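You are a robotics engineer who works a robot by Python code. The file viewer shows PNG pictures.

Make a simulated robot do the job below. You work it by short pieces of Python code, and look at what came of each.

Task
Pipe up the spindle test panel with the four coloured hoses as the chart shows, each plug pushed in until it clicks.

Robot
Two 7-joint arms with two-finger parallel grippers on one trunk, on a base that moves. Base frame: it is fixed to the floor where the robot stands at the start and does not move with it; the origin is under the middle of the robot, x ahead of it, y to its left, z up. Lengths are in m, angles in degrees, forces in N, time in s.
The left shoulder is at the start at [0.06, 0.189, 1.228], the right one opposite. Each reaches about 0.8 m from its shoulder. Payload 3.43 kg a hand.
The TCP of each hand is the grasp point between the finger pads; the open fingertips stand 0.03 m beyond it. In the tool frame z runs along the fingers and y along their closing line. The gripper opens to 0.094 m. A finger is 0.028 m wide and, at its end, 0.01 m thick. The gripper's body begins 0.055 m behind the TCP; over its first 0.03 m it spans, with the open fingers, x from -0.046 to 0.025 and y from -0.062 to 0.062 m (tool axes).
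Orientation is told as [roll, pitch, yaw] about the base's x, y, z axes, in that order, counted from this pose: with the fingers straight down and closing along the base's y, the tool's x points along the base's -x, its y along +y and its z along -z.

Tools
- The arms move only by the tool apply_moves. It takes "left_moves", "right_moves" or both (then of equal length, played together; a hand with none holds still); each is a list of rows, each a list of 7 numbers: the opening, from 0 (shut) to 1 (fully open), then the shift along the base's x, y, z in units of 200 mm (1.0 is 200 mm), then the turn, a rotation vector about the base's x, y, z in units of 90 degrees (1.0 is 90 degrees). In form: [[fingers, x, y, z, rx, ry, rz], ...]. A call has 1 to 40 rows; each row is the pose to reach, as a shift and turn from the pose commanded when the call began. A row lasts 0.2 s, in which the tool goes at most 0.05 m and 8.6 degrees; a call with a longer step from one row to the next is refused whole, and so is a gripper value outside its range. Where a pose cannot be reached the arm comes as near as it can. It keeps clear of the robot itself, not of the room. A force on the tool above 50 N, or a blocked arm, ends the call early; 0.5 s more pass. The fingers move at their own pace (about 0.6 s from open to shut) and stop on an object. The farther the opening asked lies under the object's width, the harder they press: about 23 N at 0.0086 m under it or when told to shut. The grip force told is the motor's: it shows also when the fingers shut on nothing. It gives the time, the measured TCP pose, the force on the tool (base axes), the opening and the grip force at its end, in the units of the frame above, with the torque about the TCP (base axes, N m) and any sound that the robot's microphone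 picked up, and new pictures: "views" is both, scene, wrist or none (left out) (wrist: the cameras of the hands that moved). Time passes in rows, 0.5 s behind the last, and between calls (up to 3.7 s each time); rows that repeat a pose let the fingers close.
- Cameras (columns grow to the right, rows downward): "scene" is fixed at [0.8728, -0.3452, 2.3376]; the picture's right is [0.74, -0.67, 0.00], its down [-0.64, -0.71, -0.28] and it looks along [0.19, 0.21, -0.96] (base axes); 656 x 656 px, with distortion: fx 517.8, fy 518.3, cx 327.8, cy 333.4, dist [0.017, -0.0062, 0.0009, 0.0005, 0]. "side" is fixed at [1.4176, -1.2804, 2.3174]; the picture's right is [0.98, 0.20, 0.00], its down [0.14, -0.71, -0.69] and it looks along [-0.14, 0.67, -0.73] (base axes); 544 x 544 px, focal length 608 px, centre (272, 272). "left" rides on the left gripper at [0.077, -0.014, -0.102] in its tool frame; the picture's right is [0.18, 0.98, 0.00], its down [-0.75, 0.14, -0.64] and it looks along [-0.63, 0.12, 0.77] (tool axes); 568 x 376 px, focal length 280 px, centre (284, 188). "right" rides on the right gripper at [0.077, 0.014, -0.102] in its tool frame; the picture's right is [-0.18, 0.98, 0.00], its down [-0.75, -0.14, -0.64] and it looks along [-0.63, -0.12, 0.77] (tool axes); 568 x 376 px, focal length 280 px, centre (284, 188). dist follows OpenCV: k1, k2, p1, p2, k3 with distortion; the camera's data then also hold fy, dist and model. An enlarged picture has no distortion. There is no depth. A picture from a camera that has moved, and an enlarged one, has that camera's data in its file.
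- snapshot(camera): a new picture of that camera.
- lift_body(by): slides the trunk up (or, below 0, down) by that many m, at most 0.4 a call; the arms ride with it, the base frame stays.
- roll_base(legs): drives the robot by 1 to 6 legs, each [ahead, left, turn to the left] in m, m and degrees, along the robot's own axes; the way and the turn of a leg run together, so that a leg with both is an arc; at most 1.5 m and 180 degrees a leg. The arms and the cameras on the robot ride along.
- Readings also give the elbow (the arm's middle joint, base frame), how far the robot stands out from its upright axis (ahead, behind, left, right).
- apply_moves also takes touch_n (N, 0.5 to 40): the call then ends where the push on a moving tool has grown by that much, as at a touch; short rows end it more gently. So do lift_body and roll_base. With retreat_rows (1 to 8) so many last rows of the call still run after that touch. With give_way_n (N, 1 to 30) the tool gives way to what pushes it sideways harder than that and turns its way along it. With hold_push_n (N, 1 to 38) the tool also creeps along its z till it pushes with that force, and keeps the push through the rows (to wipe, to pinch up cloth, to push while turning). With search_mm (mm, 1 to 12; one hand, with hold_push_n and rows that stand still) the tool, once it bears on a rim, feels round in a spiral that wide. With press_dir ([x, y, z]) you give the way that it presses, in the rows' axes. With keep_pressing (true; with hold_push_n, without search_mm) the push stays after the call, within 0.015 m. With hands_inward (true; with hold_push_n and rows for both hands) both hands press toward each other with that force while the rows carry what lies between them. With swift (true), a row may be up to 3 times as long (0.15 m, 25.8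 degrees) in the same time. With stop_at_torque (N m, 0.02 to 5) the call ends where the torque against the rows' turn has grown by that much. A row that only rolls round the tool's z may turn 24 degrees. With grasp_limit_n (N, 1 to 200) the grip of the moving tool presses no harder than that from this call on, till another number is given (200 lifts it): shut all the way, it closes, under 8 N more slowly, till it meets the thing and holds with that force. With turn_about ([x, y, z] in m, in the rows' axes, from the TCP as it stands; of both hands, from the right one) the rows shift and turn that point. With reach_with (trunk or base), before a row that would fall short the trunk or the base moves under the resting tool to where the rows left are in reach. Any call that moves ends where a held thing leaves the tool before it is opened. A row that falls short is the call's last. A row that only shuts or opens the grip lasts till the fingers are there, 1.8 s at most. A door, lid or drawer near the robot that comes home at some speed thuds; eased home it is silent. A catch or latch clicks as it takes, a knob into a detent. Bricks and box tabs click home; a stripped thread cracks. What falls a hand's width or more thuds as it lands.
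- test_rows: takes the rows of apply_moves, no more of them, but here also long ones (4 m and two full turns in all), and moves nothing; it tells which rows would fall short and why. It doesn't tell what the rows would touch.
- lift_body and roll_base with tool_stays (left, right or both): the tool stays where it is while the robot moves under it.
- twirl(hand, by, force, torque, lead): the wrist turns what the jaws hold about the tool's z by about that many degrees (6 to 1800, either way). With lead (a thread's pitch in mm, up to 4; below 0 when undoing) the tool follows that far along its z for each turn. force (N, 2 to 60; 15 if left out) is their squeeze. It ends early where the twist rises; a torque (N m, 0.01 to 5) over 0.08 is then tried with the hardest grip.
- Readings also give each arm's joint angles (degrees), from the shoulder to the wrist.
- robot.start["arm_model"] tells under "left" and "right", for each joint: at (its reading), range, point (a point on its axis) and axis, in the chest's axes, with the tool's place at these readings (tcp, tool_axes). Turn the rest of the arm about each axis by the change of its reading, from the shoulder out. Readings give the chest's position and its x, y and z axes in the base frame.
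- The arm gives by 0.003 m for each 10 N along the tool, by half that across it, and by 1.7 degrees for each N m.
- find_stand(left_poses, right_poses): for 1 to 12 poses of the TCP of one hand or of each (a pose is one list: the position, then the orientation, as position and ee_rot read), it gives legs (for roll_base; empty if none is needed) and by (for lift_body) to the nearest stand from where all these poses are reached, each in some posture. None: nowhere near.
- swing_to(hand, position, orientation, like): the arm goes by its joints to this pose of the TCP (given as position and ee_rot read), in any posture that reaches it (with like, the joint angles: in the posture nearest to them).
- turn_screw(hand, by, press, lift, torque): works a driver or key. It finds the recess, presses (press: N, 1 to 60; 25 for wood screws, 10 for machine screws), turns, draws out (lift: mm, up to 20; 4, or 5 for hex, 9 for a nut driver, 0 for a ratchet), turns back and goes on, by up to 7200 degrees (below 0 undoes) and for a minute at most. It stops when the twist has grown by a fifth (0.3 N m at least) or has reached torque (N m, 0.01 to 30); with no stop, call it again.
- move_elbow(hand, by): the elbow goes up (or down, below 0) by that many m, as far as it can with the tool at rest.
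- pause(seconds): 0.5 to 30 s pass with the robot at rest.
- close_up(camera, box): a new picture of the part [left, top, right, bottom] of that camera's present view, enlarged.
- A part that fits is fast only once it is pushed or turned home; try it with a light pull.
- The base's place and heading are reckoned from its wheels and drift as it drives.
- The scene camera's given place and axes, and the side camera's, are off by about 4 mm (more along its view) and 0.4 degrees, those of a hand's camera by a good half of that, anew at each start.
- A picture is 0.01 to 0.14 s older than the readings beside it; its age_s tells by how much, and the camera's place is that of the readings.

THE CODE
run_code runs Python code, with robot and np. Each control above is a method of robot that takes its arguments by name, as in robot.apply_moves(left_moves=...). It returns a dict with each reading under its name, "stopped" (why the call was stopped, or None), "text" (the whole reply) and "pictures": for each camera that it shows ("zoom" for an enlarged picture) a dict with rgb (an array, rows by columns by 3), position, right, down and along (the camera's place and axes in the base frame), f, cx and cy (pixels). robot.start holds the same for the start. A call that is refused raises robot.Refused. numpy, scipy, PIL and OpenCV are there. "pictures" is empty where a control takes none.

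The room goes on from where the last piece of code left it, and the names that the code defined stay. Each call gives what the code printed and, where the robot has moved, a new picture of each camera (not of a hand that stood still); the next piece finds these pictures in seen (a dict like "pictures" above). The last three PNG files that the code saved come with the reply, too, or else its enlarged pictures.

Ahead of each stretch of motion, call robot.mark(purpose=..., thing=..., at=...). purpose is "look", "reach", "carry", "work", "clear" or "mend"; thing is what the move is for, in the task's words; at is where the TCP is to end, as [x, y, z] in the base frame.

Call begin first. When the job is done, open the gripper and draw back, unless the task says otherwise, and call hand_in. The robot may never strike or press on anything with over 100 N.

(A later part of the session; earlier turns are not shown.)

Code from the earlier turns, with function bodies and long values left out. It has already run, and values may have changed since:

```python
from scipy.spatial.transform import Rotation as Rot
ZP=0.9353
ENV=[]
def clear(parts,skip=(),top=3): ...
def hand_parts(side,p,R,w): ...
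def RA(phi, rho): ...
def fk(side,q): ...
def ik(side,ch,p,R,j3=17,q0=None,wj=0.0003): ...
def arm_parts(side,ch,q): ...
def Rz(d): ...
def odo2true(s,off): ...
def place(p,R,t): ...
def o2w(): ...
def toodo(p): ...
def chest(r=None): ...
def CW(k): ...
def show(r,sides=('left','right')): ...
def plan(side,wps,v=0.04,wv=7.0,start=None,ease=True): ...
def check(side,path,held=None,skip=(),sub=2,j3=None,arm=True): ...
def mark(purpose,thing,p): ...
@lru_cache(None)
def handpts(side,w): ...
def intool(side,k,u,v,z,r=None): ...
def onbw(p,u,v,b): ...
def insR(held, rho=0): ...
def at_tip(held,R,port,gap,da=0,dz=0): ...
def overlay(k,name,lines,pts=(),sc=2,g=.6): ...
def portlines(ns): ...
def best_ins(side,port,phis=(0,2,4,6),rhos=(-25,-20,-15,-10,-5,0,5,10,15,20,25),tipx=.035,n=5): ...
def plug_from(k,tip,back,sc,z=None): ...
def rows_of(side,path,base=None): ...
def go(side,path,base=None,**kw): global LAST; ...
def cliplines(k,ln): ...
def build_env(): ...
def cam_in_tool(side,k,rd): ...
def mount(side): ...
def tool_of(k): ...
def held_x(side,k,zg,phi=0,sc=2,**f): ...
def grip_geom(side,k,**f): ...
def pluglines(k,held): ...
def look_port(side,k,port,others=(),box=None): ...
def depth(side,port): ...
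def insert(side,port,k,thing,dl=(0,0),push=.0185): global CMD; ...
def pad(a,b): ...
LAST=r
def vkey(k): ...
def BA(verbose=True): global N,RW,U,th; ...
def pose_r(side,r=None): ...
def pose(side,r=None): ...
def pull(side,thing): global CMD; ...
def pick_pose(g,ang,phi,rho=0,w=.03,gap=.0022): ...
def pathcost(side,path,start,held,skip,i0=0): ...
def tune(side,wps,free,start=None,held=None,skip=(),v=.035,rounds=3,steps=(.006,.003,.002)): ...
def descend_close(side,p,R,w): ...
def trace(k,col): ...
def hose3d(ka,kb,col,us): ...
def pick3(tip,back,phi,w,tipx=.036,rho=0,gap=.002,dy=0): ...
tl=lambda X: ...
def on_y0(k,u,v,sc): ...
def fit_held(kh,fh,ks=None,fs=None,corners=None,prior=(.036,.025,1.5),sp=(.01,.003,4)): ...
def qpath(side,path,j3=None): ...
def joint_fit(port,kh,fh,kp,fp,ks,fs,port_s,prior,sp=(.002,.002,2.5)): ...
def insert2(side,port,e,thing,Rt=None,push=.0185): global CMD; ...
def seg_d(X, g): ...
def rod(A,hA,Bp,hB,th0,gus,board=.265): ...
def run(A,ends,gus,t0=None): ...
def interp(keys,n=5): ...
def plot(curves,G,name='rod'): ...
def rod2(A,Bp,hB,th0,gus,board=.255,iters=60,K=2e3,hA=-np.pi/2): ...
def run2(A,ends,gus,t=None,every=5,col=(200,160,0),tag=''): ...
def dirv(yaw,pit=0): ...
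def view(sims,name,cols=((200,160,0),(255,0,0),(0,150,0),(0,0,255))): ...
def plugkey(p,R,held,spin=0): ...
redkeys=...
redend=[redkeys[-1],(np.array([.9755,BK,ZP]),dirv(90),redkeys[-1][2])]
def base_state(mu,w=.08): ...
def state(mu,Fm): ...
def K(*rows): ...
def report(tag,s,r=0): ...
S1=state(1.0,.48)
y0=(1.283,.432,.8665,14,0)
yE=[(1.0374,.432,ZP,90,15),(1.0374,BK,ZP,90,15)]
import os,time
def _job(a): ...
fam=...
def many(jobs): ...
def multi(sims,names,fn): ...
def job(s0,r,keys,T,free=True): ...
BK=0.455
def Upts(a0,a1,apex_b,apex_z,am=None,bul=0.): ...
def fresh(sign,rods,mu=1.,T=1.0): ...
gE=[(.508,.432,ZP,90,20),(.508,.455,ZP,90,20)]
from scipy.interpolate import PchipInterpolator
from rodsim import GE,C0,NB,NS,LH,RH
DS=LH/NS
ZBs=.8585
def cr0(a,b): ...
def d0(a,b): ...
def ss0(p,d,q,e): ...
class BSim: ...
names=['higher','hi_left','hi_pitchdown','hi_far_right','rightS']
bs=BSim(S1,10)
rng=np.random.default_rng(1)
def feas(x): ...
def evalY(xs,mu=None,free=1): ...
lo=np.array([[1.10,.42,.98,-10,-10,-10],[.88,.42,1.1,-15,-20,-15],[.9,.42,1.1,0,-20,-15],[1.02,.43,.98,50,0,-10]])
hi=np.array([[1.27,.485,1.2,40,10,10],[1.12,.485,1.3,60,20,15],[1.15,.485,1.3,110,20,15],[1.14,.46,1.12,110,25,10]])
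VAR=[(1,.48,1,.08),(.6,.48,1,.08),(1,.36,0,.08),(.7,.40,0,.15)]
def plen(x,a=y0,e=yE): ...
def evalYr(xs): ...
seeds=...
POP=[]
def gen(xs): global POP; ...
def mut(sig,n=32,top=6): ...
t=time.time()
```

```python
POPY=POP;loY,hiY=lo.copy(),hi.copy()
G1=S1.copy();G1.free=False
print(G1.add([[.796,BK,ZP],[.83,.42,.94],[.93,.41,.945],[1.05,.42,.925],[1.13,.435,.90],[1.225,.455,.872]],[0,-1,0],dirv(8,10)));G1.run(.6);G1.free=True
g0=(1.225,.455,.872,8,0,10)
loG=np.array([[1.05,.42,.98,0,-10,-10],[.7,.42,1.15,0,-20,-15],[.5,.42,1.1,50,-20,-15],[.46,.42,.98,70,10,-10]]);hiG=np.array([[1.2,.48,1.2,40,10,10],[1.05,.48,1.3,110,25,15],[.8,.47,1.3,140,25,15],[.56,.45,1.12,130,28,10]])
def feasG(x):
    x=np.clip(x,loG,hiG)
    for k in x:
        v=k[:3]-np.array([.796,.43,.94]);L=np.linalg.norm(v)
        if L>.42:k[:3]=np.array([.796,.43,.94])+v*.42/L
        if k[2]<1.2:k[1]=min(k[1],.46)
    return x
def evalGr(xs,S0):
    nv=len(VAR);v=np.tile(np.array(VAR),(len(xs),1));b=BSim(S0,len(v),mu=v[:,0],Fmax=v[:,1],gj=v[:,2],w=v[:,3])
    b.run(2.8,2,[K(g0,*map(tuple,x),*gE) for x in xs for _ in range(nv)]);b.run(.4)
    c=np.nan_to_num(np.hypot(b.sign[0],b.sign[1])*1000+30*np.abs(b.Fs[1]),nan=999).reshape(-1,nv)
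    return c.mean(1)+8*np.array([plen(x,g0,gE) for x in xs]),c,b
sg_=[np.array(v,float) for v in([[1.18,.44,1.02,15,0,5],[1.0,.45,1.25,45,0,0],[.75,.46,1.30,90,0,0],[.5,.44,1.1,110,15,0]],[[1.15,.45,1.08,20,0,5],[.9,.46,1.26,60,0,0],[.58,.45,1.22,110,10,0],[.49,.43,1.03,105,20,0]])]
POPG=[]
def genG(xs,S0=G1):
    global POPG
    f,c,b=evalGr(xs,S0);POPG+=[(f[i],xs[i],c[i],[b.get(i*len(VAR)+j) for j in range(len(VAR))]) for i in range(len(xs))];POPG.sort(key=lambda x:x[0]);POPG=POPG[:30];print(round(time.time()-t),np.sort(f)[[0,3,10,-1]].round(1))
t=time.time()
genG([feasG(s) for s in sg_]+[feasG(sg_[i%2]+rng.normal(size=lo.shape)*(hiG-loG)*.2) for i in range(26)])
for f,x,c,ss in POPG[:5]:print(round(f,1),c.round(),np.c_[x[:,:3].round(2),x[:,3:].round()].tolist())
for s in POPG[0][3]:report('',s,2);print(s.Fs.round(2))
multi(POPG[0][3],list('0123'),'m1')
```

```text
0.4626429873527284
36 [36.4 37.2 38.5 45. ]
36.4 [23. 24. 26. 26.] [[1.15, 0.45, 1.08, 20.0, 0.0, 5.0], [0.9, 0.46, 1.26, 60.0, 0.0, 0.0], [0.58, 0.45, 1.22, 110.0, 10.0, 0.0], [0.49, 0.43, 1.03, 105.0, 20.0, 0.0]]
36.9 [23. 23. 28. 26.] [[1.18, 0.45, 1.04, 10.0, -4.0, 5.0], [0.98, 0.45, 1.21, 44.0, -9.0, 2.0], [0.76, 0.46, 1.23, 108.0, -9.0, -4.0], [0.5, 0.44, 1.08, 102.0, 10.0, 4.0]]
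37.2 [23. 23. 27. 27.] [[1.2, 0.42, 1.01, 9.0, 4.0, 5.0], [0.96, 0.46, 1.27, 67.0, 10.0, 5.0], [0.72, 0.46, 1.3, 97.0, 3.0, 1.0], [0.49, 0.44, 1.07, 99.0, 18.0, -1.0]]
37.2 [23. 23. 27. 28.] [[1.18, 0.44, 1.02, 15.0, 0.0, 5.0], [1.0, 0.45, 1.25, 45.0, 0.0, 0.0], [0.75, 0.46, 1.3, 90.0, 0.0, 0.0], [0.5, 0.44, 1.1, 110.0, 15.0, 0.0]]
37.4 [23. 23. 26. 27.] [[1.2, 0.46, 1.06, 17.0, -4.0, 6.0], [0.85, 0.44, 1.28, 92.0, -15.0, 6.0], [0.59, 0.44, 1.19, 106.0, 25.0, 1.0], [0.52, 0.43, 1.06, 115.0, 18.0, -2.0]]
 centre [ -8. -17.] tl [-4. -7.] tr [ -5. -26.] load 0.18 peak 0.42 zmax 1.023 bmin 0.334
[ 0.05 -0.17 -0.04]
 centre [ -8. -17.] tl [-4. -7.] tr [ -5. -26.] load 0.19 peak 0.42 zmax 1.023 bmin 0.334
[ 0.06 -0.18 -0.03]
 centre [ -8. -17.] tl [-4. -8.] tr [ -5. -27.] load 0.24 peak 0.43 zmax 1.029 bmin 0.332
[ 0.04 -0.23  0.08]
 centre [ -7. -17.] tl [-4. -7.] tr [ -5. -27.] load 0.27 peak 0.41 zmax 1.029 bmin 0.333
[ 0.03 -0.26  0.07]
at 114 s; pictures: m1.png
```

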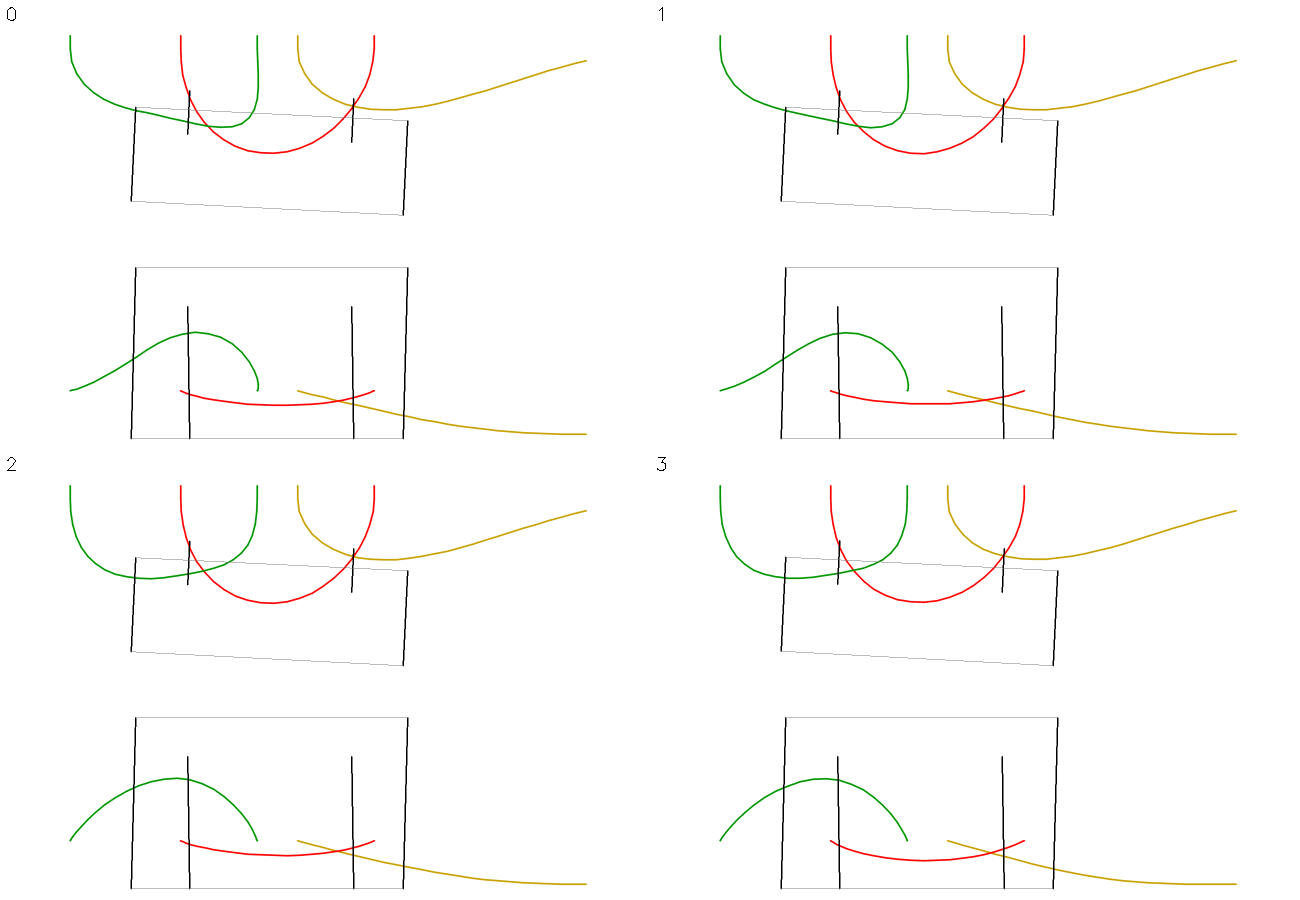

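```python
xG=POPG[0][1].copy();xY=[p[1] for p in POPY[:5]]
t=time.time()
V6=np.array(VAR+[(.35,.48,0,.08),(.15,.48,0,.08)])
b=BSim(G1,6,mu=V6[:,0],Fmax=V6[:,1],gj=V6[:,2],w=V6[:,3]);b.run(2.8,2,[K(g0,*map(tuple,xG),*gE)]*6);b.run(.5)
for i in range(6):report('G',b.get(i),2)
bG=b;import copy
b=copy.deepcopy(bG);b.run(2.6,0,[K(y0,*map(tuple,xY[0]),*yE)]*6);b.run(1.)
for i in range(6):report('G then Y',b.get(i),0);print('   ',b.Fs[:,i].round(2))
multi([b.get(i) for i in(0,2,4,5)],list('0245'),'m1');bGY=b
# yellow first
Y1=POPY[0][3][0].copy();Y1.free=False
print(Y1.add([[.796,BK,ZP],[.825,.425,.96],[.9,.42,.975],[1.05,.43,.965],[1.14,.44,.92],[1.215,.455,.878]],[0,-1,0],dirv(8,22)));Y1.run(.6);Y1.free=True
b=BSim(Y1,6,mu=V6[:,0],Fmax=V6[:,1],gj=V6[:,2],w=V6[:,3]);b.run(2.8,2,[K((1.215,.455,.878,8,0,22),*map(tuple,xG),*gE)]*6);b.run(1.)
for i in range(6):report('Y then G',b.get(i),0);print('   ',b.Fs[:,i].round(2))
multi([Y1]+[b.get(i) for i in(0,2,4)],list('s024'),'m2');print(time.time()-t)
```

```text
G centre [ -8. -17.] tl [-4. -7.] tr [ -5. -26.] load 0.19 peak 0.42 zmax 1.023 bmin 0.334
G centre [ -8. -17.] tl [-4. -7.] tr [ -5. -26.] load 0.19 peak 0.42 zmax 1.023 bmin 0.334
G centre [ -8. -17.] tl [-4. -8.] tr [ -5. -27.] load 0.25 peak 0.43 zmax 1.03 bmin 0.333
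G centre [ -7. -17.] tl [-4. -7.] tr [ -5. -27.] load 0.28 peak 0.41 zmax 1.029 bmin 0.333
G centre [ -7. -17.] tl [-5. -9.] tr [ -5. -26.] load 0.3 peak 0.59 zmax 1.024 bmin 0.328
G centre [ -7. -17.] tl [-5. -9.] tr [ -5. -26.] load 0.31 peak 0.55 zmax 1.023 bmin 0.326
G then Y centre [ -6. -18.] tl [-3. -7.] tr [ -4. -29.] load 0.41 peak 0.54 zmax 1.047 bmin 0.31
    [ 0.12 -0.35 -0.19]
G then Y centre [ -6. -18.] tl [-3. -7.] tr [ -3. -30.] load 0.37 peak 0.5 zmax 1.049 bmin 0.312
    [ 0.08 -0.33 -0.15]
G then Y centre [ -4. -31.] tl [  1. -17.] tr [ -0. -45.] load 0.31 peak 0.43 zmax 1.043 bmin 0.304
    [ 0.04 -0.29 -0.1 ]
G then Y centre [ -3. -32.] tl [  2. -18.] tr [  1. -46.] load 0.35 peak 0.45 zmax 1.04 bmin 0.302
    [ 0.05 -0.33 -0.1 ]
G then Y centre [ -6. -23.] tl [ -2. -12.] tr [ -3. -35.] load 0.42 peak 0.59 zmax 1.045 bmin 0.307
    [ 0.08 -0.4  -0.1 ]
G then Y centre [ -5. -24.] tl [ -2. -12.] tr [ -2. -35.] load 0.45 peak 0.55 zmax 1.044 bmin 0.306
    [ 0.1  -0.43 -0.1 ]
0.4714960259482046
Y then G centre [ -6. -19.] tl [-2. -6.] tr [ -3. -33.] load 0.44 peak 0.5 zmax 1.044 bmin 0.31
    [ 0.07 -0.39 -0.18]
Y then G centre [ -6. -21.] tl [-1. -6.] tr [ -2. -37.] load 0.41 peak 0.5 zmax 1.043 bmin 0.309
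    [ 0.07 -0.37 -0.16]
Y then G centre [ -7. -35.] tl [ -0. -17.] tr [ -2. -53.] load 0.29 peak 0.51 zmax 1.038 bmin 0.297
    [ 0.05 -0.29  0.01]
Y then G centre [ -6. -30.] tl [  1. -10.] tr [ -1. -51.] load 0.36 peak 0.47 zmax 1.035 bmin 0.297
    [ 0.07 -0.35 -0.02]
Y then G centre [ -6. -24.] tl [ -1. -10.] tr [ -2. -39.] load 0.42 peak 0.56 zmax 1.041 bmin 0.302
    [ 0.1  -0.41 -0.03]
Y then G centre [ -5. -29.] tl [  1. -13.] tr [ -1. -45.] load 0.44 peak 0.58 zmax 1.032 bmin 0.295
    [ 0.14 -0.41 -0.05]
35.386417388916016
at 114 s; pictures: m1.png, m2.png
```

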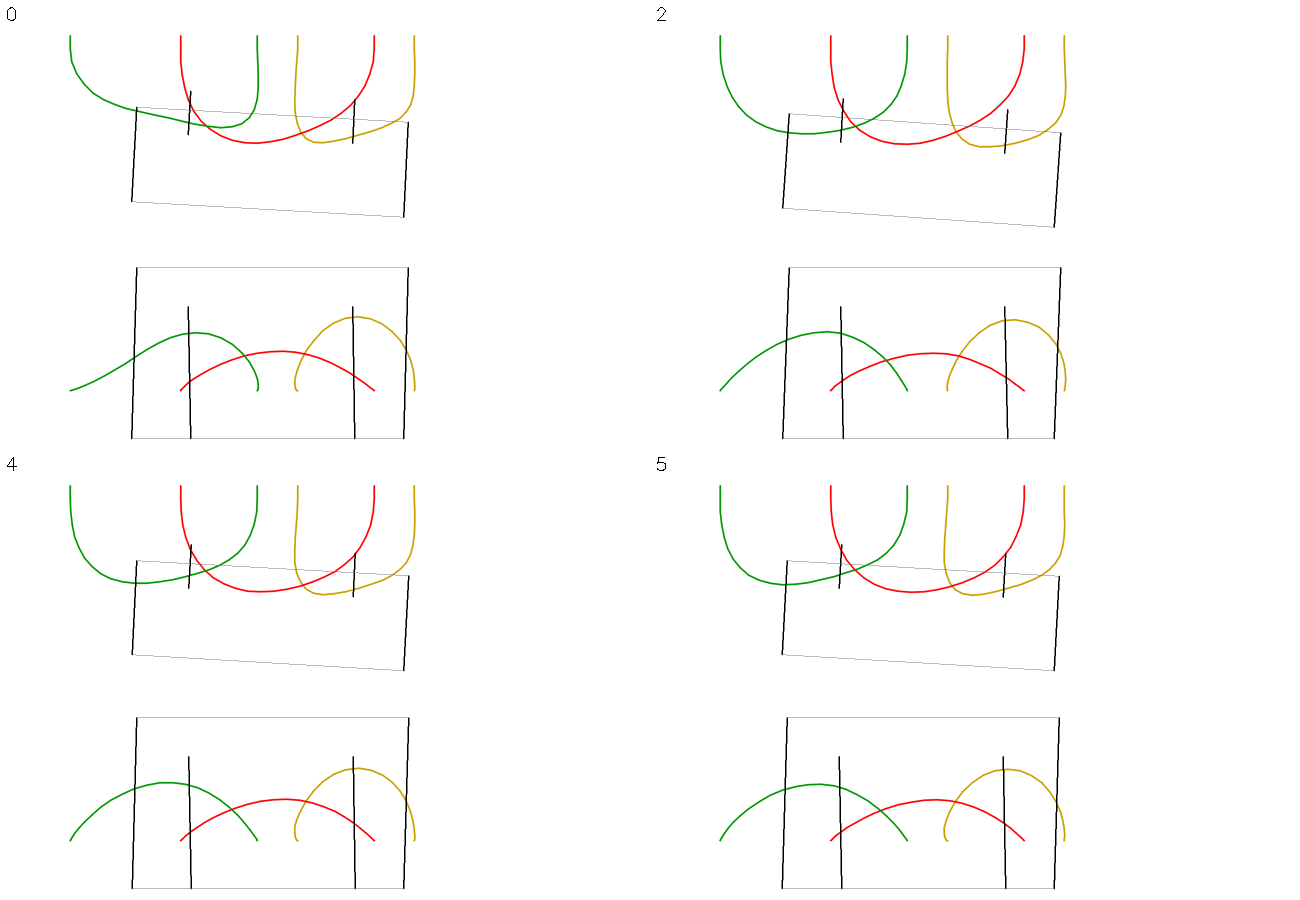

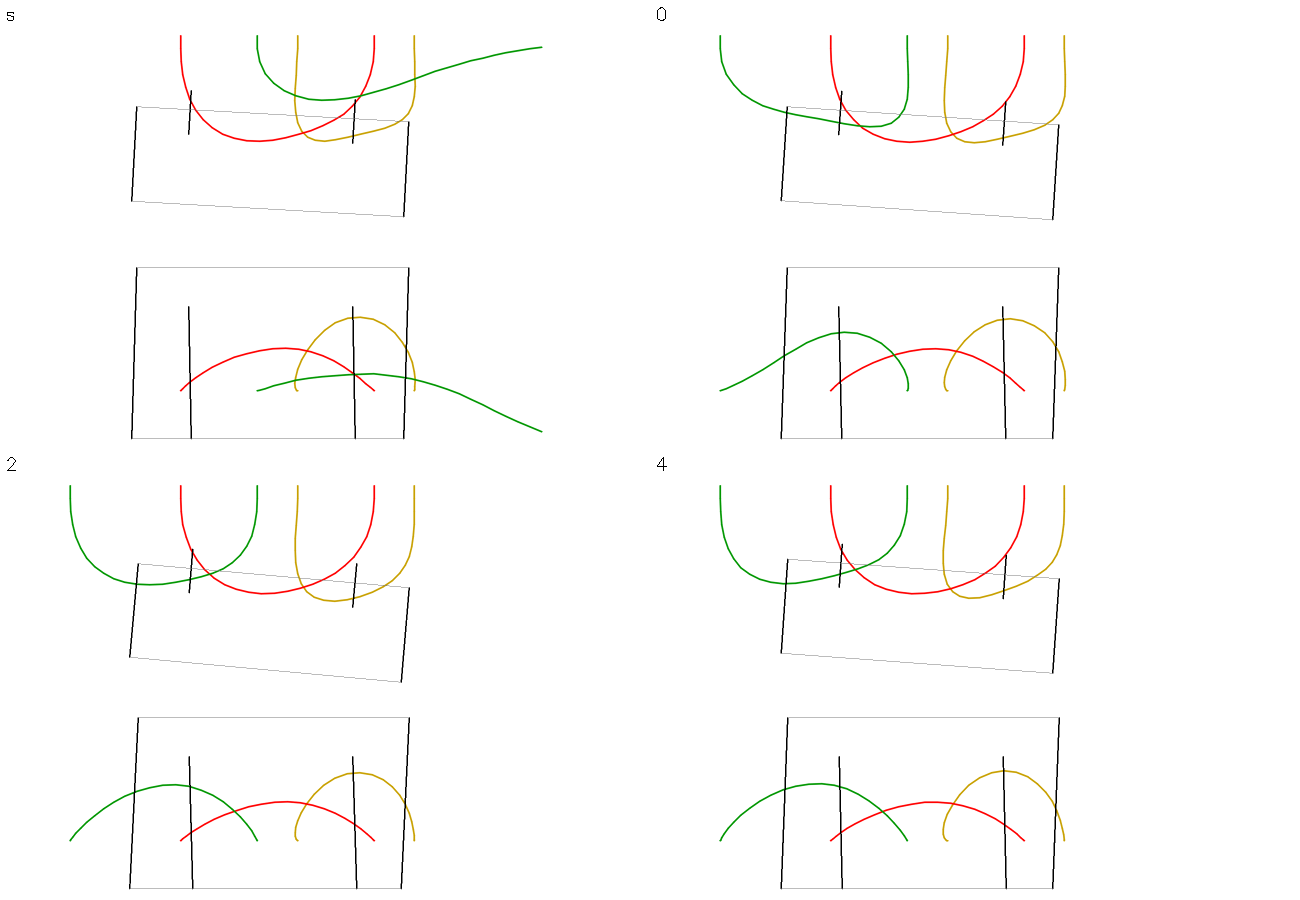

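```python
class TSim(BSim):
    def __init__(s,s0,B,ms=.8,**k):
        BSim.__init__(s,s0,B,**k);s.ms=np.ones(B)*ms;s.Wt=s.Fmax/s.ms;s.tilt=np.zeros(B);s.Mt=np.zeros(B);s.Fz=np.zeros(B);s.tmax=np.zeros(B)
    def run(s,T,r=None,keysets=None,dt=4e-4):
        m=1.5e-3;n=int(T/dt);X=s.X;V=s.V;B=s.B;R=s.R;bi=np.arange(B)
        if r is not None:
            ys=[]
            for keys in keysets:
                Y=np.array([np.r_[k[0],k[1],k[2]] for k in keys]);u=np.r_[0,np.cumsum(np.linalg.norm(np.diff(Y[:,:3],axis=0),axis=1)+.06*np.linalg.norm(np.diff(Y[:,3:],axis=0),axis=1)+1e-4)]
                y=PchipInterpolator(u,Y)(np.linspace(0,u[-1],n+1));y[:,3:6]/=np.linalg.norm(y[:,3:6],axis=1)[:,None];ys.append(y)
            ys=np.array(ys).transpose(1,2,0).copy()
        kk=np.full(NS+1,s.EI/DS);kk[0]*=2;kk[-1]*=2;G0_=np.array(GE)-C0;ez=np.array([0,0,1.]).reshape(3,1,1,1);yf=.227-C0[1]
        Bi,Ri,Ji=np.meshgrid(bi,np.arange(R),np.arange(4),indexing='ij')
        for it in range(n):
            e=X[...,1:]-X[...,:-1];L=np.sqrt(d0(e,e));t=e/L;dV=V[...,1:]-V[...,:-1]
            g=(5000*np.clip(L-DS,-.002,.002)+.6*d0(dV,t))*t
            t0=t[...,:-1];t1=t[...,1:];c=d0(t0,t1);kb=cr0(t0,t1)*(1/DS/(1+c));k=kk*(2/DS)/(1+c)
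            g[...,:-1]-=k*(t1-c*t0);g[...,1:]-=k*(t0-c*t1)
            dm=np.zeros_like(e);dm[...,:-1]=kb;dm[...,1:]+=kb;g+=(s.gj[:,None]*s.EI/LH*s.Th)[...,None]*dm
            F=np.zeros_like(X);F[...,:-1]=g;F[...,1:]-=g;F[2]-=(s.w*DS)[:,None,None]
            N=300*np.maximum(ZBs+RH-X[2],0)
            if N.any():s.fz=s.fr(s.fz,ez,N,V,100,dt);F+=s.fz;F[2]+=N
            cs,sn=np.cos(s.sign[2]),np.sin(s.sign[2]);cx=C0[0]+s.sign[0];cy=C0[1]+s.sign[1];ct,st_=np.cos(s.tilt)[:,None,None],np.sin(s.tilt)[:,None,None]
            dx=X[0]-cx[:,None,None];dy=X[1]-cy[:,None,None];c3=cs[:,None,None];s3=sn[:,None,None]
            n1=NB[1]*ct-NB[2]*st_;n2=NB[1]*st_+NB[2]*ct
            xl=dx*c3+dy*s3+C0[0];yl=-dx*s3+dy*c3+C0[1];d=(yl-.229)*n1+(X[2]-.86)*n2
            N=300*np.maximum(RH-d,0)*((xl>.613)&(xl<1.032)&(X[2]<1.123+.14*st_)&(d>-.01));W=np.zeros((3,B));Mt=np.zeros(B);Fz=np.zeros(B)
            if N.any():
                nb=np.stack([-s3*n1,c3*n1,n2]);s.fb=s.fr(s.fb,nb,N,V,100,dt);Fb=s.fb+N*nb;F+=Fb
                W[0]-=Fb[0].sum((1,2));W[1]-=Fb[1].sum((1,2));W[2]-=(dx*Fb[1]-dy*Fb[0]).sum((1,2));Fz+=Fb[2].sum((1,2))
                Mt+=((-Fb[0]*s3+Fb[1]*c3)*(X[2]-.86)-Fb[2]*(yl-.227)).sum((1,2))
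            F[1]-=300*np.maximum(X[1]-.508,0)*((X[2]>.905)&(X[0]<1.07))
            P=X[...,1:-2];D=e[...,1:-1]
            gy=yf+(G0_[None,...,1]-yf)*ct-(G0_[None,...,2]-.86)*st_;gz=.86+(G0_[None,...,1]-yf)*st_+(G0_[None,...,2]-.86)*ct;gx=G0_[None,...,0]
            E=np.stack([gx*c3-gy*s3+cx[:,None,None],gx*s3+gy*c3+cy[:,None,None],gz])
            E0=E[...,0][:,:,None];ED=(E[...,1]-E[...,0])[:,:,None]
            if it%12==0:
                _,_,dv=ss0(P[:,:,:,None],D[:,:,:,None],E0[...,None],ED[...,None]);I=d0(dv,dv).argmin(-1)
                HI=[]
                for (a_,b_) in s.pairs:
                    M=P+D/2;q=M[:,:,a_,:,None]-M[:,:,b_,None,:];ij=d0(q,q).reshape(B,-1).argmin(1);i0,j0=ij//NS,ij%NS
                    ii=np.clip(i0[:,None]+np.repeat([-1,0,1],3),0,NS-1);jj=np.clip(j0[:,None]+np.tile([-1,0,1],3),0,NS-1)
                    _,_,dv=ss0(P[:,bi[:,None],a_,ii],D[:,bi[:,None],a_,ii],P[:,bi[:,None],b_,jj],D[:,bi[:,None],b_,jj]);kx=d0(dv,dv).argmin(1);HI.append((ii[bi,kx],jj[bi,kx]))
            p=P[:,Bi,Ri,I];dd=D[:,Bi,Ri,I];a,_,dv=ss0(p,dd,E0,ED);dl=np.sqrt(d0(dv,dv));N=800*np.maximum(.005-dl,0);nn=dv/dl
            s.fe=s.fr(s.fe,nn,N,V[:,Bi,Ri,I+1]*(1-a)+V[:,Bi,Ri,I+2]*a,200,dt);f=s.fe+N*nn
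            mk=N>0;b_,r_,i_=Bi[mk],Ri[mk],I[mk];F[:,b_,r_,i_+1]+=(f*(1-a))[:,mk];F[:,b_,r_,i_+2]+=(f*a)[:,mk]
            x=p+a*dd;ex=x[0]-cx[:,None,None];ey=x[1]-cy[:,None,None];W[0]-=f[0].sum((1,2));W[1]-=f[1].sum((1,2));W[2]-=(ex*f[1]-ey*f[0]).sum((1,2));Fz+=f[2].sum((1,2))
            Mt+=((-f[0]*s3+f[1]*c3)*(x[2]-.86)-f[2]*(-ex*s3+ey*c3-yf)).sum((1,2))
            for h,((a_,b_),(i,j)) in enumerate(zip(s.pairs,HI)):
                a,b,dv=ss0(P[:,bi,a_,i],D[:,bi,a_,i],P[:,bi,b_,j],D[:,bi,b_,j]);dl=np.sqrt(d0(dv,dv));N=600*np.maximum(2*RH-dl,0)
                if not N.any():s.fh[:,:,h]=0;continue
                nn=dv/dl;v=V[:,bi,a_,i+1]*(1-a)+V[:,bi,a_,i+2]*a-V[:,bi,b_,j+1]*(1-b)-V[:,bi,b_,j+2]*b
                s.fh[:,:,h]=s.fr(s.fh[:,:,h],nn,N,v,200,dt);f=s.fh[:,:,h]+N*nn
                F[:,bi,a_,i+1]+=f*(1-a);F[:,bi,a_,i+2]+=f*a;F[:,bi,b_,j+1]-=f*(1-b);F[:,bi,b_,j+2]-=f*b
            W[2]/=.135;s.Fs+=.01*(W-s.Fs);s.Mt+=.01*(Mt-s.Mt);s.Fz+=.01*(Fz-s.Fz);u=np.sqrt(d0(s.Fs,s.Fs))+1e-9;s.peak=np.maximum(s.peak,u)
            st=s.Fs/u*np.clip((u-np.maximum(s.Fmax+s.ms*s.Fz,.05))*1.5,0,.15)*dt*s.free;st[2]/=.135;s.sign+=st
            s.Mr=s.Wt*(.081*np.cos(s.tilt)-.09*np.sin(s.tilt));s.tilt=np.maximum(s.tilt+dt*np.clip((s.Mt-s.Mr)*45,-.8,.8)*s.free,0);s.tmax=np.maximum(s.tmax,s.tilt)
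            V+=dt*(F/m-6*V);V[...,:2]=0;V[...,-2:]=0
            if r is not None:
                y=ys[it+1];V[:,:,r,-2]=(y[:3]-X[:,:,r,-2])/dt;V[:,:,r,-1]=(y[:3]+DS*y[3:6]-X[:,:,r,-1])/dt;s.Th[:,r]+=y[6]-ys[it,6]
            s.Th+=dt*d0(dm,V[...,1:]-V[...,:-1]).sum(-1);X+=dt*V
        return s
    def rep(s,tag):
        print(tag)
        for i in range(s.B):print('  mu',s.mu[i],'ms',s.ms[i],'Fmax',s.Fmax[i],'gj',s.gj[i],'| c',(s.sign[:2,i]*1000).round(),'rot',np.degrees(s.sign[2,i]).round(1),'tilt',np.degrees(s.tilt[i]).round(1),'max',np.degrees(s.tmax[i]).round(1),'Mt/Mr',(s.Mt[i]/s.Mr[i]).round(2),'F',s.Fs[:,i].round(2),'Fz',s.Fz[i].round(2))
VT=np.array([(mu,ms,Fm,gj) for mu,gj in((1,1),(.6,0)) for ms in(.5,.75,1.) for Fm in(.48,.3)])
t=time.time()
b=TSim(G1,len(VT),mu=VT[:,0],ms=VT[:,1],Fmax=VT[:,2],gj=VT[:,3]);b.run(2.8,2,[K(g0,*map(tuple,xG),*gE)]*b.B);b.run(.6);b.rep('G');bG=copy.deepcopy(b)
b.run(2.6,0,[K(y0,*map(tuple,xY[0]),*yE)]*b.B);b.run(1.2);b.rep('G+Y raised');bGY=b
b=copy.deepcopy(bG);b.run(2.6,0,[K(y0,*fam['hi_far_right'],*yE)]*b.B);b.run(1.2);b.rep('G+Y flat');print(time.time()-t)
```

```text
G
  mu 1.0 ms 0.5 Fmax 0.48 gj 1.0 | c [ -8. -17.] rot -2.7 tilt 0.0 max 0.0 Mt/Mr 0.22 F [ 0.05 -0.17 -0.03] Fz 0.02
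  mu 1.0 ms 0.5 Fmax 0.3 gj 1.0 | c [ -7. -18.] rot -3.4 tilt 0.0 max 0.1 Mt/Mr 0.33 F [ 0.04 -0.12  0.04] Fz 0.01
  mu 1.0 ms 0.75 Fmax 0.48 gj 1.0 | c [ -8. -17.] rot -2.7 tilt 0.0 max 0.7 Mt/Mr 0.35 F [ 0.06 -0.17 -0.03] Fz 0.01
  mu 1.0 ms 0.75 Fmax 0.3 gj 1.0 | c [ -7. -18.] rot -3.5 tilt 0.0 max 3.0 Mt/Mr 0.42 F [ 0.03 -0.11  0.04] Fz 0.02
  mu 1.0 ms 1.0 Fmax 0.48 gj 1.0 | c [ -8. -17.] rot -2.7 tilt 0.0 max 2.8 Mt/Mr 0.51 F [ 0.06 -0.18 -0.03] Fz 0.01
  mu 1.0 ms 1.0 Fmax 0.3 gj 1.0 | c [ -7. -19.] rot -3.6 tilt 0.0 max 5.4 Mt/Mr 0.58 F [ 0.02 -0.11  0.05] Fz 0.02
  mu 0.6 ms 0.5 Fmax 0.48 gj 0.0 | c [ -8. -17.] rot -2.7 tilt 0.0 max 0.3 Mt/Mr 0.31 F [ 0.05 -0.26  0.05] Fz 0.08
  mu 0.6 ms 0.5 Fmax 0.3 gj 0.0 | c [ -7. -19.] rot -2.9 tilt 0.0 max 3.7 Mt/Mr 0.43 F [ 0.04 -0.21  0.09] Fz 0.08
  mu 0.6 ms 0.75 Fmax 0.48 gj 0.0 | c [ -8. -17.] rot -2.7 tilt 0.0 max 4.2 Mt/Mr 0.45 F [ 0.06 -0.25  0.04] Fz 0.08
  mu 0.6 ms 0.75 Fmax 0.3 gj 0.0 | c [ -7. -18.] rot -3.3 tilt 0.0 max 7.5 Mt/Mr 0.62 F [ 0.03 -0.2   0.11] Fz 0.08
  mu 0.6 ms 1.0 Fmax 0.48 gj 0.0 | c [ -8. -17.] rot -2.7 tilt 0.0 max 7.6 Mt/Mr 0.62 F [ 0.05 -0.26  0.05] Fz 0.08
  mu 0.6 ms 1.0 Fmax 0.3 gj 0.0 | c [ -7. -18.] rot -3.4 tilt 0.0 max 8.5 Mt/Mr 0.82 F [ 0.02 -0.2   0.11] Fz 0.08
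G+Y raised
  mu 1.0 ms 0.5 Fmax 0.48 gj 1.0 | c [ -7. -17.] rot -2.7 tilt 0.0 max 0.1 Mt/Mr 0.64 F [ 0.13 -0.35 -0.19] Fz 0.1
  mu 1.0 ms 0.5 Fmax 0.3 gj 1.0 | c [ -1. -37.] rot -6.2 tilt 0.0 max 2.3 Mt/Mr 0.44 F [ 0.01 -0.25 -0.12] Fz 0.17
  mu 1.0 ms 0.75 Fmax 0.48 gj 1.0 | c [ -8. -17.] rot -2.7 tilt 0.0 max 4.2 Mt/Mr 0.89 F [ 0.12 -0.34 -0.17] Fz 0.12
  mu 1.0 ms 0.75 Fmax 0.3 gj 1.0 | c [ -7. -23.] rot -4.7 tilt 16.8 max 26.9 Mt/Mr 1.0 F [-0.04 -0.24 -0.14] Fz 0.16
  mu 1.0 ms 1.0 Fmax 0.48 gj 1.0 | c [ -8. -17.] rot -2.7 tilt 16.4 max 27.2 Mt/Mr 1.0 F [-0.   -0.25 -0.15] Fz 0.16
  mu 1.0 ms 1.0 Fmax 0.3 gj 1.0 | c [ -7. -19.] rot -3.6 tilt 26.1 max 30.6 Mt/Mr 0.44 F [-0.1  -0.16 -0.11] Fz 0.21
  mu 0.6 ms 0.5 Fmax 0.48 gj 0.0 | c [ -8. -17.] rot -2.7 tilt 0.0 max 1.6 Mt/Mr 0.7 F [ 0.08 -0.43 -0.08] Fz 0.18
  mu 0.6 ms 0.5 Fmax 0.3 gj 0.0 | c [ -3. -27.] rot -3.5 tilt 0.0 max 3.7 Mt/Mr 0.63 F [ 0.05 -0.35 -0.1 ] Fz 0.24
  mu 0.6 ms 0.75 Fmax 0.48 gj 0.0 | c [ -8. -17.] rot -2.7 tilt 0.4 max 4.2 Mt/Mr 1.0 F [ 0.06 -0.42 -0.08] Fz 0.19
  mu 0.6 ms 0.75 Fmax 0.3 gj 0.0 | c [ -7. -18.] rot -3.3 tilt 2.6 max 7.5 Mt/Mr 1.0 F [ 0.05 -0.34 -0.07] Fz 0.26
  mu 0.6 ms 1.0 Fmax 0.48 gj 0.0 | c [ -8. -17.] rot -2.7 tilt 1.8 max 7.6 Mt/Mr 1.0 F [ 0.06 -0.37 -0.06] Fz 0.24
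  mu 0.6 ms 1.0 Fmax 0.3 gj 0.0 | c [ -7. -18.] rot -3.4 tilt 5.4 max 8.5 Mt/Mr 0.99 F [ 0.05 -0.3  -0.08] Fz 0.27
G+Y flat
  mu 1.0 ms 0.5 Fmax 0.48 gj 1.0 | c [-11. -34.] rot -7.1 tilt 0.0 max 0.0 Mt/Mr 0.34 F [-0.25 -0.38 -0.17] Fz 0.12
  mu 1.0 ms 0.5 Fmax 0.3 gj 1.0 | c [-23. -50.] rot -9.4 tilt 0.0 max 0.1 Mt/Mr 0.12 F [-0.27 -0.2  -0.03] Fz 0.13
  mu 1.0 ms 0.75 Fmax 0.48 gj 1.0 | c [-11. -33.] rot -7.0 tilt 0.0 max 0.7 Mt/Mr 0.56 F [-0.25 -0.39 -0.17] Fz 0.11
  mu 1.0 ms 0.75 Fmax 0.3 gj 1.0 | c [-19. -47.] rot -9.6 tilt 0.0 max 3.0 Mt/Mr 0.3 F [-0.26 -0.23 -0.06] Fz 0.13
  mu 1.0 ms 1.0 Fmax 0.48 gj 1.0 | c [-10. -31.] rot -6.5 tilt 0.0 max 2.8 Mt/Mr 0.83 F [-0.24 -0.42 -0.18] Fz 0.11
  mu 1.0 ms 1.0 Fmax 0.3 gj 1.0 | c [-17. -45.] rot -9.4 tilt 0.0 max 5.4 Mt/Mr 0.66 F [-0.26 -0.27 -0.07] Fz 0.12
  mu 0.6 ms 0.5 Fmax 0.48 gj 0.0 | c [ -9. -27.] rot -4.5 tilt 0.0 max 0.3 Mt/Mr 0.49 F [-0.16 -0.45 -0.16] Fz 0.21
  mu 0.6 ms 0.5 Fmax 0.3 gj 0.0 | c [-13. -43.] rot -5.9 tilt 0.0 max 3.7 Mt/Mr 0.28 F [-0.17 -0.32 -0.05] Fz 0.23
  mu 0.6 ms 0.75 Fmax 0.48 gj 0.0 | c [ -8. -18.] rot -3.0 tilt 5.2 max 6.7 Mt/Mr 1.0 F [-0.14 -0.49 -0.21] Fz 0.19
  mu 0.6 ms 0.75 Fmax 0.3 gj 0.0 | c [-11. -38.] rot -6.2 tilt 0.0 max 7.5 Mt/Mr 0.63 F [-0.18 -0.36 -0.07] Fz 0.22
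  mu 0.6 ms 1.0 Fmax 0.48 gj 0.0 | c [ -8. -17.] rot -2.7 tilt 10.4 max 11.4 Mt/Mr 1.01 F [-0.16 -0.4  -0.17] Fz 0.23
  mu 0.6 ms 1.0 Fmax 0.3 gj 0.0 | c [ -8. -22.] rot -3.9 tilt 15.5 max 16.0 Mt/Mr 1.01 F [-0.18 -0.32 -0.14] Fz 0.24
43.943477630615234
at 114 s; pictures: none, as the robot has not moved
```

```python
print([(k[0].round(3).tolist(),k[1].round(2).tolist(),round(float(k[2]),2)) for k in redkeys[::max(1,len(redkeys)//8)]],len(redkeys),len(redend))
B0=base_state(1.);B0.free=True
VC=np.array([(mu,ms,Fm) for mu in(.6,.8,1.) for ms in(.3,.5,.7,.85,1.) for Fm in(.2,.28,.36,.44,.55)])
t=time.time();b=TSim(B0,len(VC),mu=VC[:,0],ms=VC[:,1],Fmax=VC[:,2]);b.run(2.5,1,[redkeys]*b.B);b.run(.3);b.run(.6,1,[redend]*b.B);b.run(.3);print(time.time()-t)
for i in range(b.B):
    c=b.get(i).corners();d=np.r_[(c[2][1]-GE[2][1])[:2],(c[3][1]-GE[3][1])[:2]]*1000;err=np.linalg.norm(d-[-6,-7,-6.5,-26])
    print(VC[i],d.round(),'tilt',np.degrees(b.tilt[i]).round(1),np.degrees(b.tmax[i]).round(1),'err',err.round(),'*' if err<10 else '')
```

```text
[([1.084, 0.432, 0.872], [0.97, 0.17, -0.19], 0.0), ([1.077, 0.436, 0.908], [0.97, 0.19, -0.16], 0.0), ([1.034, 0.418, 0.941], [0.88, 0.46, -0.09], -0.03), ([0.991, 0.417, 0.935], [0.51, 0.86, -0.03], -0.26), ([0.975, 0.432, 0.934], [0.0, 1.0, -0.01], -0.44)] 5 2
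31.64826989173889
[0.6 0.3 0.2] [ -4.  -2.  -5. -38.] tilt 0.0 0.0 err 14.0 
[0.6  0.3  0.28] [ -1.  -0.  -2. -31.] tilt 0.0 0.0 err 10.0 
[0.6  0.3  0.36] [ -0.  -1.  -1. -27.] tilt 0.0 0.0 err 10.0 *
[0.6  0.3  0.44] [ -0.  -1.  -1. -26.] tilt 0.0 0.0 err 10.0 *
[0.6  0.3  0.55] [  0.  -2.  -0. -23.] tilt 0.0 0.0 err 11.0 
[0.6 0.5 0.2] [ -4.  -1.  -5. -38.] tilt 0.0 0.0 err 13.0 
[0.6  0.5  0.28] [ -1.  -0.  -3. -31.] tilt 0.0 0.0 err 10.0 
[0.6  0.5  0.36] [ -0.  -1.  -1. -27.] tilt 0.0 0.0 err 10.0 *
[0.6  0.5  0.44] [  0.  -2.  -1. -25.] tilt 0.0 0.0 err 10.0 
[0.6  0.5  0.55] [  0.  -2.  -0. -23.] tilt 0.0 0.0 err 11.0 
[0.6 0.7 0.2] [ -4.  -1.  -5. -37.] tilt 0.0 0.0 err 13.0 
[0.6  0.7  0.28] [ -1.  -0.  -2. -30.] tilt 0.0 0.0 err 10.0 *
[0.6  0.7  0.36] [ -0.  -1.  -1. -26.] tilt 0.0 0.0 err 10.0 *
[0.6  0.7  0.44] [  0.  -2.  -1. -25.] tilt 0.0 0.0 err 10.0 
[0.6  0.7  0.55] [  1.  -2.  -0. -22.] tilt 0.0 0.0 err 11.0 
[0.6  0.85 0.2 ] [ -4.  -1.  -5. -36.] tilt 0.0 0.0 err 12.0 
[0.6  0.85 0.28] [ -1.  -0.  -2. -29.] tilt 0.0 0.0 err 10.0 *
[0.6  0.85 0.36] [ -0.  -1.  -1. -26.] tilt 0.0 0.0 err 10.0 *
[0.6  0.85 0.44] [  0.  -2.  -0. -24.] tilt 0.0 0.0 err 10.0 
[0.6  0.85 0.55] [  1.  -2.   0. -22.] tilt 0.0 0.0 err 11.0 
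[0.6 1.  0.2] [ -3.  -1.  -5. -36.] tilt 0.0 0.0 err 12.0 
[0.6  1.   0.28] [ -1.  -0.  -2. -28.] tilt 0.0 0.0 err 10.0 *
[0.6  1.   0.36] [ -0.  -1.  -1. -26.] tilt 0.0 0.0 err 10.0 *
[0.6  1.   0.44] [  0.  -2.  -0. -24.] tilt 0.0 0.0 err 10.0 
[0.6  1.   0.55] [  1.  -2.   0. -22.] tilt 0.0 0.0 err 12.0 
[0.8 0.3 0.2] [ -5.   0.  -8. -43.] tilt 0.0 0.0 err 18.0 
[0.8  0.3  0.28] [ -3.   1.  -5. -36.] tilt 0.0 0.0 err 13.0 
[0.8  0.3  0.36] [ -1.  -1.  -2. -30.] tilt 0.0 0.0 err 9.0 *
[0.8  0.3  0.44] [ -1.  -2.  -2. -27.] tilt 0.0 0.0 err 9.0 *
[0.8  0.3  0.55] [ -0.  -2.  -1. -24.] tilt 0.0 0.0 err 10.0 *
[0.8 0.5 0.2] [ -6.   0.  -8. -42.] tilt 0.0 0.0 err 18.0 
[0.8  0.5  0.28] [ -3.   1.  -5. -35.] tilt 0.0 0.0 err 12.0 
[0.8  0.5  0.36] [ -1.  -1.  -2. -29.] tilt 0.0 0.0 err 9.0 *
[0.8  0.5  0.44] [ -1.  -2.  -1. -26.] tilt 0.0 0.0 err 9.0 *
[0.8  0.5  0.55] [ -0.  -2.  -1. -24.] tilt 0.0 0.0 err 10.0 *
[0.8 0.7 0.2] [ -6.   1.  -8. -42.] tilt 0.0 0.0 err 18.0 
[0.8  0.7  0.28] [ -3.   1.  -4. -34.] tilt 0.0 0.0 err 12.0 
[0.8  0.7  0.36] [ -1.  -1.  -2. -28.] tilt 0.0 0.0 err 9.0 *
[0.8  0.7  0.44] [ -1.  -2.  -1. -26.] tilt 0.0 0.0 err 9.0 *
[0.8  0.7  0.55] [ -0.  -2.  -1. -24.] tilt 0.0 0.0 err 10.0 *
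[0.8  0.85 0.2 ] [ -6.   1.  -8. -42.] tilt 0.0 0.0 err 18.0 
[0.8  0.85 0.28] [ -3.   0.  -4. -33.] tilt 0.0 0.0 err 11.0 
[0.8  0.85 0.36] [ -1.  -1.  -2. -27.] tilt 0.0 0.0 err 9.0 *
[0.8  0.85 0.44] [ -1.  -2.  -1. -26.] tilt 0.0 0.0 err 9.0 *
[0.8  0.85 0.55] [  0.  -2.  -1. -23.] tilt 0.0 0.0 err 10.0 
[0.8 1.  0.2] [ -6.   1.  -8. -41.] tilt 0.0 0.0 err 17.0 
[0.8  1.   0.28] [ -2.   0.  -4. -32.] tilt 0.0 0.0 err 11.0 
[0.8  1.   0.36] [ -1.  -1.  -2. -27.] tilt 0.0 0.0 err 9.0 *
[0.8  1.   0.44] [ -0.  -2.  -1. -25.] tilt 0.0 0.0 err 9.0 *
[0.8  1.   0.55] [  0.  -2.  -0. -23.] tilt 0.0 0.0 err 10.0 
[1.  0.3 0.2] [ -7.   1.  -9. -46.] tilt 0.0 0.0 err 21.0 
[1.   0.3  0.28] [ -5.   2.  -7. -40.] tilt 0.0 0.0 err 17.0 
[1.   0.3  0.36] [ -2.  -1.  -4. -33.] tilt 0.0 0.0 err 10.0 
[1.   0.3  0.44] [ -2.  -2.  -2. -29.] tilt 0.0 0.0 err 8.0 *
[1.   0.3  0.55] [ -1.  -2.  -2. -25.] tilt 0.0 0.0 err 8.0 *
[1.  0.5 0.2] [ -7.   1.  -9. -45.] tilt 0.0 0.0 err 21.0 
[1.   0.5  0.28] [ -5.   2.  -7. -40.] tilt 0.0 0.0 err 16.0 
[1.   0.5  0.36] [ -2.  -1.  -3. -32.] tilt 0.0 0.0 err 10.0 *
[1.   0.5  0.44] [ -1.  -2.  -2. -28.] tilt 0.0 0.0 err 8.0 *
[1.   0.5  0.55] [ -1.  -2.  -2. -25.] tilt 0.0 0.0 err 9.0 *
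[1.  0.7 0.2] [ -7.   0.  -9. -44.] tilt 0.0 0.0 err 20.0 
[1.   0.7  0.28] [ -5.   3.  -7. -40.] tilt 0.0 0.0 err 17.0 
[1.   0.7  0.36] [ -2.  -1.  -3. -31.] tilt 0.0 0.0 err 9.0 *
[1.   0.7  0.44] [ -1.  -2.  -2. -27.] tilt 0.0 0.0 err 8.0 *
[1.   0.7  0.55] [ -1.  -3.  -1. -25.] tilt 0.0 0.0 err 9.0 *
[1.   0.85 0.2 ] [ -7.   2. -10. -45.] tilt 0.0 0.0 err 21.0 
[1.   0.85 0.28] [ -4.   2.  -7. -39.] tilt 0.0 0.0 err 16.0 
[1.   0.85 0.36] [ -2.  -1.  -3. -31.] tilt 0.0 0.0 err 9.0 *
[1.   0.85 0.44] [ -1.  -2.  -2. -27.] tilt 0.0 0.0 err 8.0 *
[1.   0.85 0.55] [ -1.  -3.  -1. -25.] tilt 0.0 0.0 err 9.0 *
[1.  1.  0.2] [ -7.   3. -10. -45.] tilt 0.0 0.0 err 22.0 
[1.   1.   0.28] [ -4.   2.  -6. -38.] tilt 0.0 0.0 err 15.0 
[1.   1.   0.36] [ -2.  -2.  -3. -30.] tilt 0.0 0.0 err 9.0 *
[1.   1.   0.44] [ -1.  -2.  -2. -27.] tilt 0.0 0.0 err 8.0 *
[1.   1.   0.55] [ -1.  -3.  -1. -24.] tilt 0.0 0.0 err 9.0 *
at 114 s; pictures: none, as the robot has not moved
```

```python
_build0=build_env
SIGN=np.array([-.0075,-.0166,np.radians(-2.67)])
def build_env():
    _build0();Rs=Rz(np.degrees(SIGN[2]));cen=C0+[SIGN[0],SIGN[1],0]
    for i,e in enumerate(ENV):
        if e[0] in('sign','gusset','plate'):ENV[i]=(e[0],e[1],Rs@(e[2]-C0)+cen,Rs@e[3],e[4])
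build_env();print([(e[0],e[2].round(3)) for e in ENV if e[0] in('sign','plate')])
H0=(np.array([-.0355,0,.024]),np.array([-1.,0,0]))
def RK(yaw,rho=0,pit=0):return Rz(yaw-90)@Rot.from_euler('x',-pit,degrees=True).as_matrix()@RA(0,rho)
def keypose(k,held=H0):
    k=list(k)+[0]*(6-len(k));ph=np.degrees(np.arctan2(-held[1][2],-held[1][0]));R=RK(k[3],k[4],k[5])@RA(0,0).T@RA(ph,0);ax=R@held[1]
    return np.array(k[:3])+.0527*ax-R@held[0],R
def keypath(keys,n=36):
    Yk=np.array([list(k)+[0]*(6-len(k)) for k in keys],float);Kk=K(*map(tuple,Yk));Y=np.array([np.r_[k[0],k[1],k[2]] for k in Kk])
    u=np.r_[0,np.cumsum(np.linalg.norm(np.diff(Y[:,:3],axis=0),axis=1)+.06*np.linalg.norm(np.diff(Y[:,3:],axis=0),axis=1)+1e-4)]
    return PchipInterpolator(u,Yk)(np.linspace(0,u[-1],n))
def handpen(keys,n=22):
    pen=0;mn=(99,)
    for k in keypath(keys,n)[1:-1]:
        p,R=keypose(k);parts=hand_parts('right',p,R,.016);tip,ax=H0;parts['plug']=p+np.array([tip,tip-.03*ax])@R.T
        for c,a,b_ in clear(parts,skip=('bench','bench2','gusset','plate'),top=3):
            need=14 if b_ in('sign','wall','chart','panel','shaft','spindle','btn','knob') else 7
            pen+=max(0,need-c)*.5;mn=min(mn,(c,a,b_))
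    return pen,mn
t=time.time();print(handpen([y0,*xY[0],yE[0]]),time.time()-t);print(handpen([g0,*xG,gE[0]]))
for port in('FLOAT','RIN','TWO'):best_ins('right',port,n=4)
def qkeys(keys,n=14,held=H0):
    ch=chest();q=np.array(LAST['right_joint angles']);j3=q[2]
    for k in keypath(keys,n):
        p,R=keypose(k,held);q,e=ik('right',ch,p,R,j3,q);ap,gam=arm_parts('right',ch,q);print(k.round(2).tolist(),q.round(),round(e,4),clear(ap,top=1))
qkeys([y0,*xY[0],yE[0]]);qkeys([g0,*xG,gE[0]])
print([(j['range']) for j in robot.start['arm_model']['right']['joints']] if 'joints' in robot.start['arm_model']['right'] else robot.start['arm_model']['right'].keys())
```

```text
[('sign', array([0.813, 0.284, 0.991])), ('plate', array([0.814, 0.304, 0.855]))]
(87.25, (-4.6, 'neck', 'wall')) 0.30998945236206055
(0.0, (29.4, 'plug', 'blk_sup'))
right FLOAT (10.8, 0, 10, [(10.8, 'box', 'spindle'), (12.1, 'box', 'blk_spi')])
right FLOAT (10.7, 0, 15, [(10.7, 'box', 'blk_spi'), (13.6, 'body', 'blk_spi')])
right FLOAT (9.9, 0, 20, [(9.9, 'box', 'blk_spi'), (13.4, 'body', 'blk_spi')])
right FLOAT (9.6, 0, 25, [(9.6, 'box', 'blk_spi'), (13.3, 'body', 'blk_spi')])
right RIN (12.1, 0, -10, [(12.1, 'box', 'blk_reg'), (13.8, 'body', 'blk_reg')])
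right RIN (10.7, 0, -15, [(10.7, 'box', 'blk_reg'), (13.6, 'body', 'blk_reg')])
right RIN (10.4, 2, -10, [(10.4, 'box', 'blk_reg'), (10.9, 'body', 'blk_reg')])
right RIN (10.0, 0, -5, [(10.0, 'box', 'knob'), (14.2, 'body', 'blk_reg')])
right TWO (14.2, 0, 5, [(14.2, 'body', 'blk_sup'), (14.6, 'box', 'blk_sup')])
right TWO (12.1, 0, 10, [(12.1, 'box', 'blk_sup'), (13.8, 'body', 'blk_sup')])
right TWO (12.0, 0, 0, [(12.0, 'box', 'pipe'), (15.0, 'box', 'pipe2')])
right TWO (11.3, 2, 5, [(11.3, 'body', 'blk_sup'), (12.9, 'box', 'blk_sup')])
[1.28, 0.43, 0.87, 14.0, 0.0, 0.0] [42. 78. 30. 37.  0. 35. 34.] 0.0 []
[1.28, 0.44, 0.96, 21.83, -3.12, -0.69] [39. 59. 34. 50. -5. 38. 33.] 0.0 [(78.1, 'fore', 'wall')]
[1.26, 0.45, 1.04, 26.66, -5.88, -0.98] [36. 46. 34. 59. -8. 43. 34.] 0.0 [(62.3, 'fore', 'wall')]
[1.23, 0.45, 1.1, 28.32, -8.09, -1.05] [ 32.  37.  34.  63. -10.  49.  37.] 0.0 [(34.1, 'wrist', 'wall')]
[1.17, 0.46, 1.15, 24.79, -10.02, -0.42] [ 25.  33.  25.  75. -10.  54.  47.] 0.0 [(20.8, 'wrist', 'wall')]
[1.08, 0.47, 1.2, 16.86, -11.83, 0.98] [ 14.  42. -12. 104.  -6.  54.  63.] 0.0112 [(18.3, 'wrist', 'chart')]
[0.99, 0.48, 1.23, 8.87, -13.18, 2.39] [  4.  36. -12. 108.  -1.  54.  78.] 0.0286 [(30.5, 'wrist', 'chart')]
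[0.95, 0.48, 1.25, 5.13, -13.73, 3.06] [ -1.  35. -12. 108.   2.  54.  84.] 0.0357 [(36.1, 'wrist', 'chart')]
[0.98, 0.46, 1.24, 48.92, -7.71, -1.45] [ -1.  34. -12. 109.  -8.  54.  48.] 0.001 [(35.2, 'wrist', 'chart')]
[1.02, 0.46, 1.21, 73.36, -0.16, -1.55] [  7.  21.  13. 103.  -1.  42.  10.] 0.0 []
[1.07, 0.45, 1.14, 91.58, 8.23, -1.15] [ 18.  21.  32.  89.  13.  40. -29.] 0.0 [(70.3, 'fore', 'chart')]
[1.09, 0.45, 1.07, 101.98, 14.07, -0.68] [ 23.  35.  34.  80.  18.  41. -50.] 0.0 [(63.7, 'fore', 'wall')]
[1.09, 0.44, 1.0, 101.54, 14.96, -0.32] [ 23.  45.  34.  77.  22.  34. -55.] 0.0 [(66.4, 'fore', 'wall')]
[1.04, 0.43, 0.93, 90.0, 15.0, 0.0] [ 18.  54.  34.  78.  39.  23. -56.] 0.0 [(78.8, 'fore', 'chart')]
[1.23, 0.46, 0.87, 8.0, 0.0, 10.0] [39. 81. 25. 38. 10. 44. 36.] 0.0 [(71.4, 'fore', 'wall')]
[1.2, 0.45, 0.97, 11.82, 0.0, 7.69] [36. 55. 34. 58.  8. 39. 36.] 0.0 [(72.4, 'fore', 'wall')]
[1.16, 0.45, 1.06, 17.62, 0.0, 5.64] [31. 38. 34. 74.  6. 38. 37.] 0.0 [(72.5, 'fore', 'wall')]
[1.12, 0.45, 1.12, 25.33, 0.0, 3.81] [24. 25. 34. 82.  4. 41. 38.] 0.0 [(71.8, 'fore', 'wall')]
[1.05, 0.45, 1.19, 36.31, 0.0, 1.93] [13. 13. 34. 86.  2. 48. 39.] 0.0 []
[0.97, 0.46, 1.24, 49.03, 0.0, 0.48] [ 1.  8. 31. 87.  0. 54. 40.] 0.0 []
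[0.89, 0.46, 1.26, 61.78, 0.02, 0.0] [-12.  20.   8.  98.  -0.  54.  40.] 0.0 [(48.7, 'wrist', 'chart')]
[0.8, 0.46, 1.26, 77.78, 1.38, 0.0] [-23.  35. -12. 102.   1.  54.  35.] 0.001 []
[0.7, 0.46, 1.25, 95.03, 4.24, 0.0] [-33.  42. -12.  93.   4.  54.  26.] 0.0069 []
[0.62, 0.45, 1.23, 107.43, 7.81, 0.0] [-40.  50. -12.  82.   9.  54.  19.] 0.0153 []
[0.56, 0.45, 1.2, 109.84, 11.67, 0.0] [-44.  58. -12.  72.  13.  54.  18.] 0.0165 []
[0.51, 0.44, 1.12, 107.98, 17.42, 0.0] [-46.  74. -12.  56.  19.  54.  18.] 0.0013 [(62.1, 'fore', 'chart')]
[0.49, 0.43, 1.02, 104.15, 20.0, 0.0] [-47.  79.  13.  27.  21.  51.  21.] 0.0 [(67.7, 'fore', 'chart')]
[0.51, 0.43, 0.93, 90.0, 20.0, 0.0] [-47.  84.  26.  14.  20.  42.  33.] 0.0 [(42.3, 'fore', 'sign')]
dict_keys(['at', 'range', 'point', 'axis', 'slides', 'tcp', 'tool_axes'])
at 114 s; pictures: none, as the robot has not moved
```

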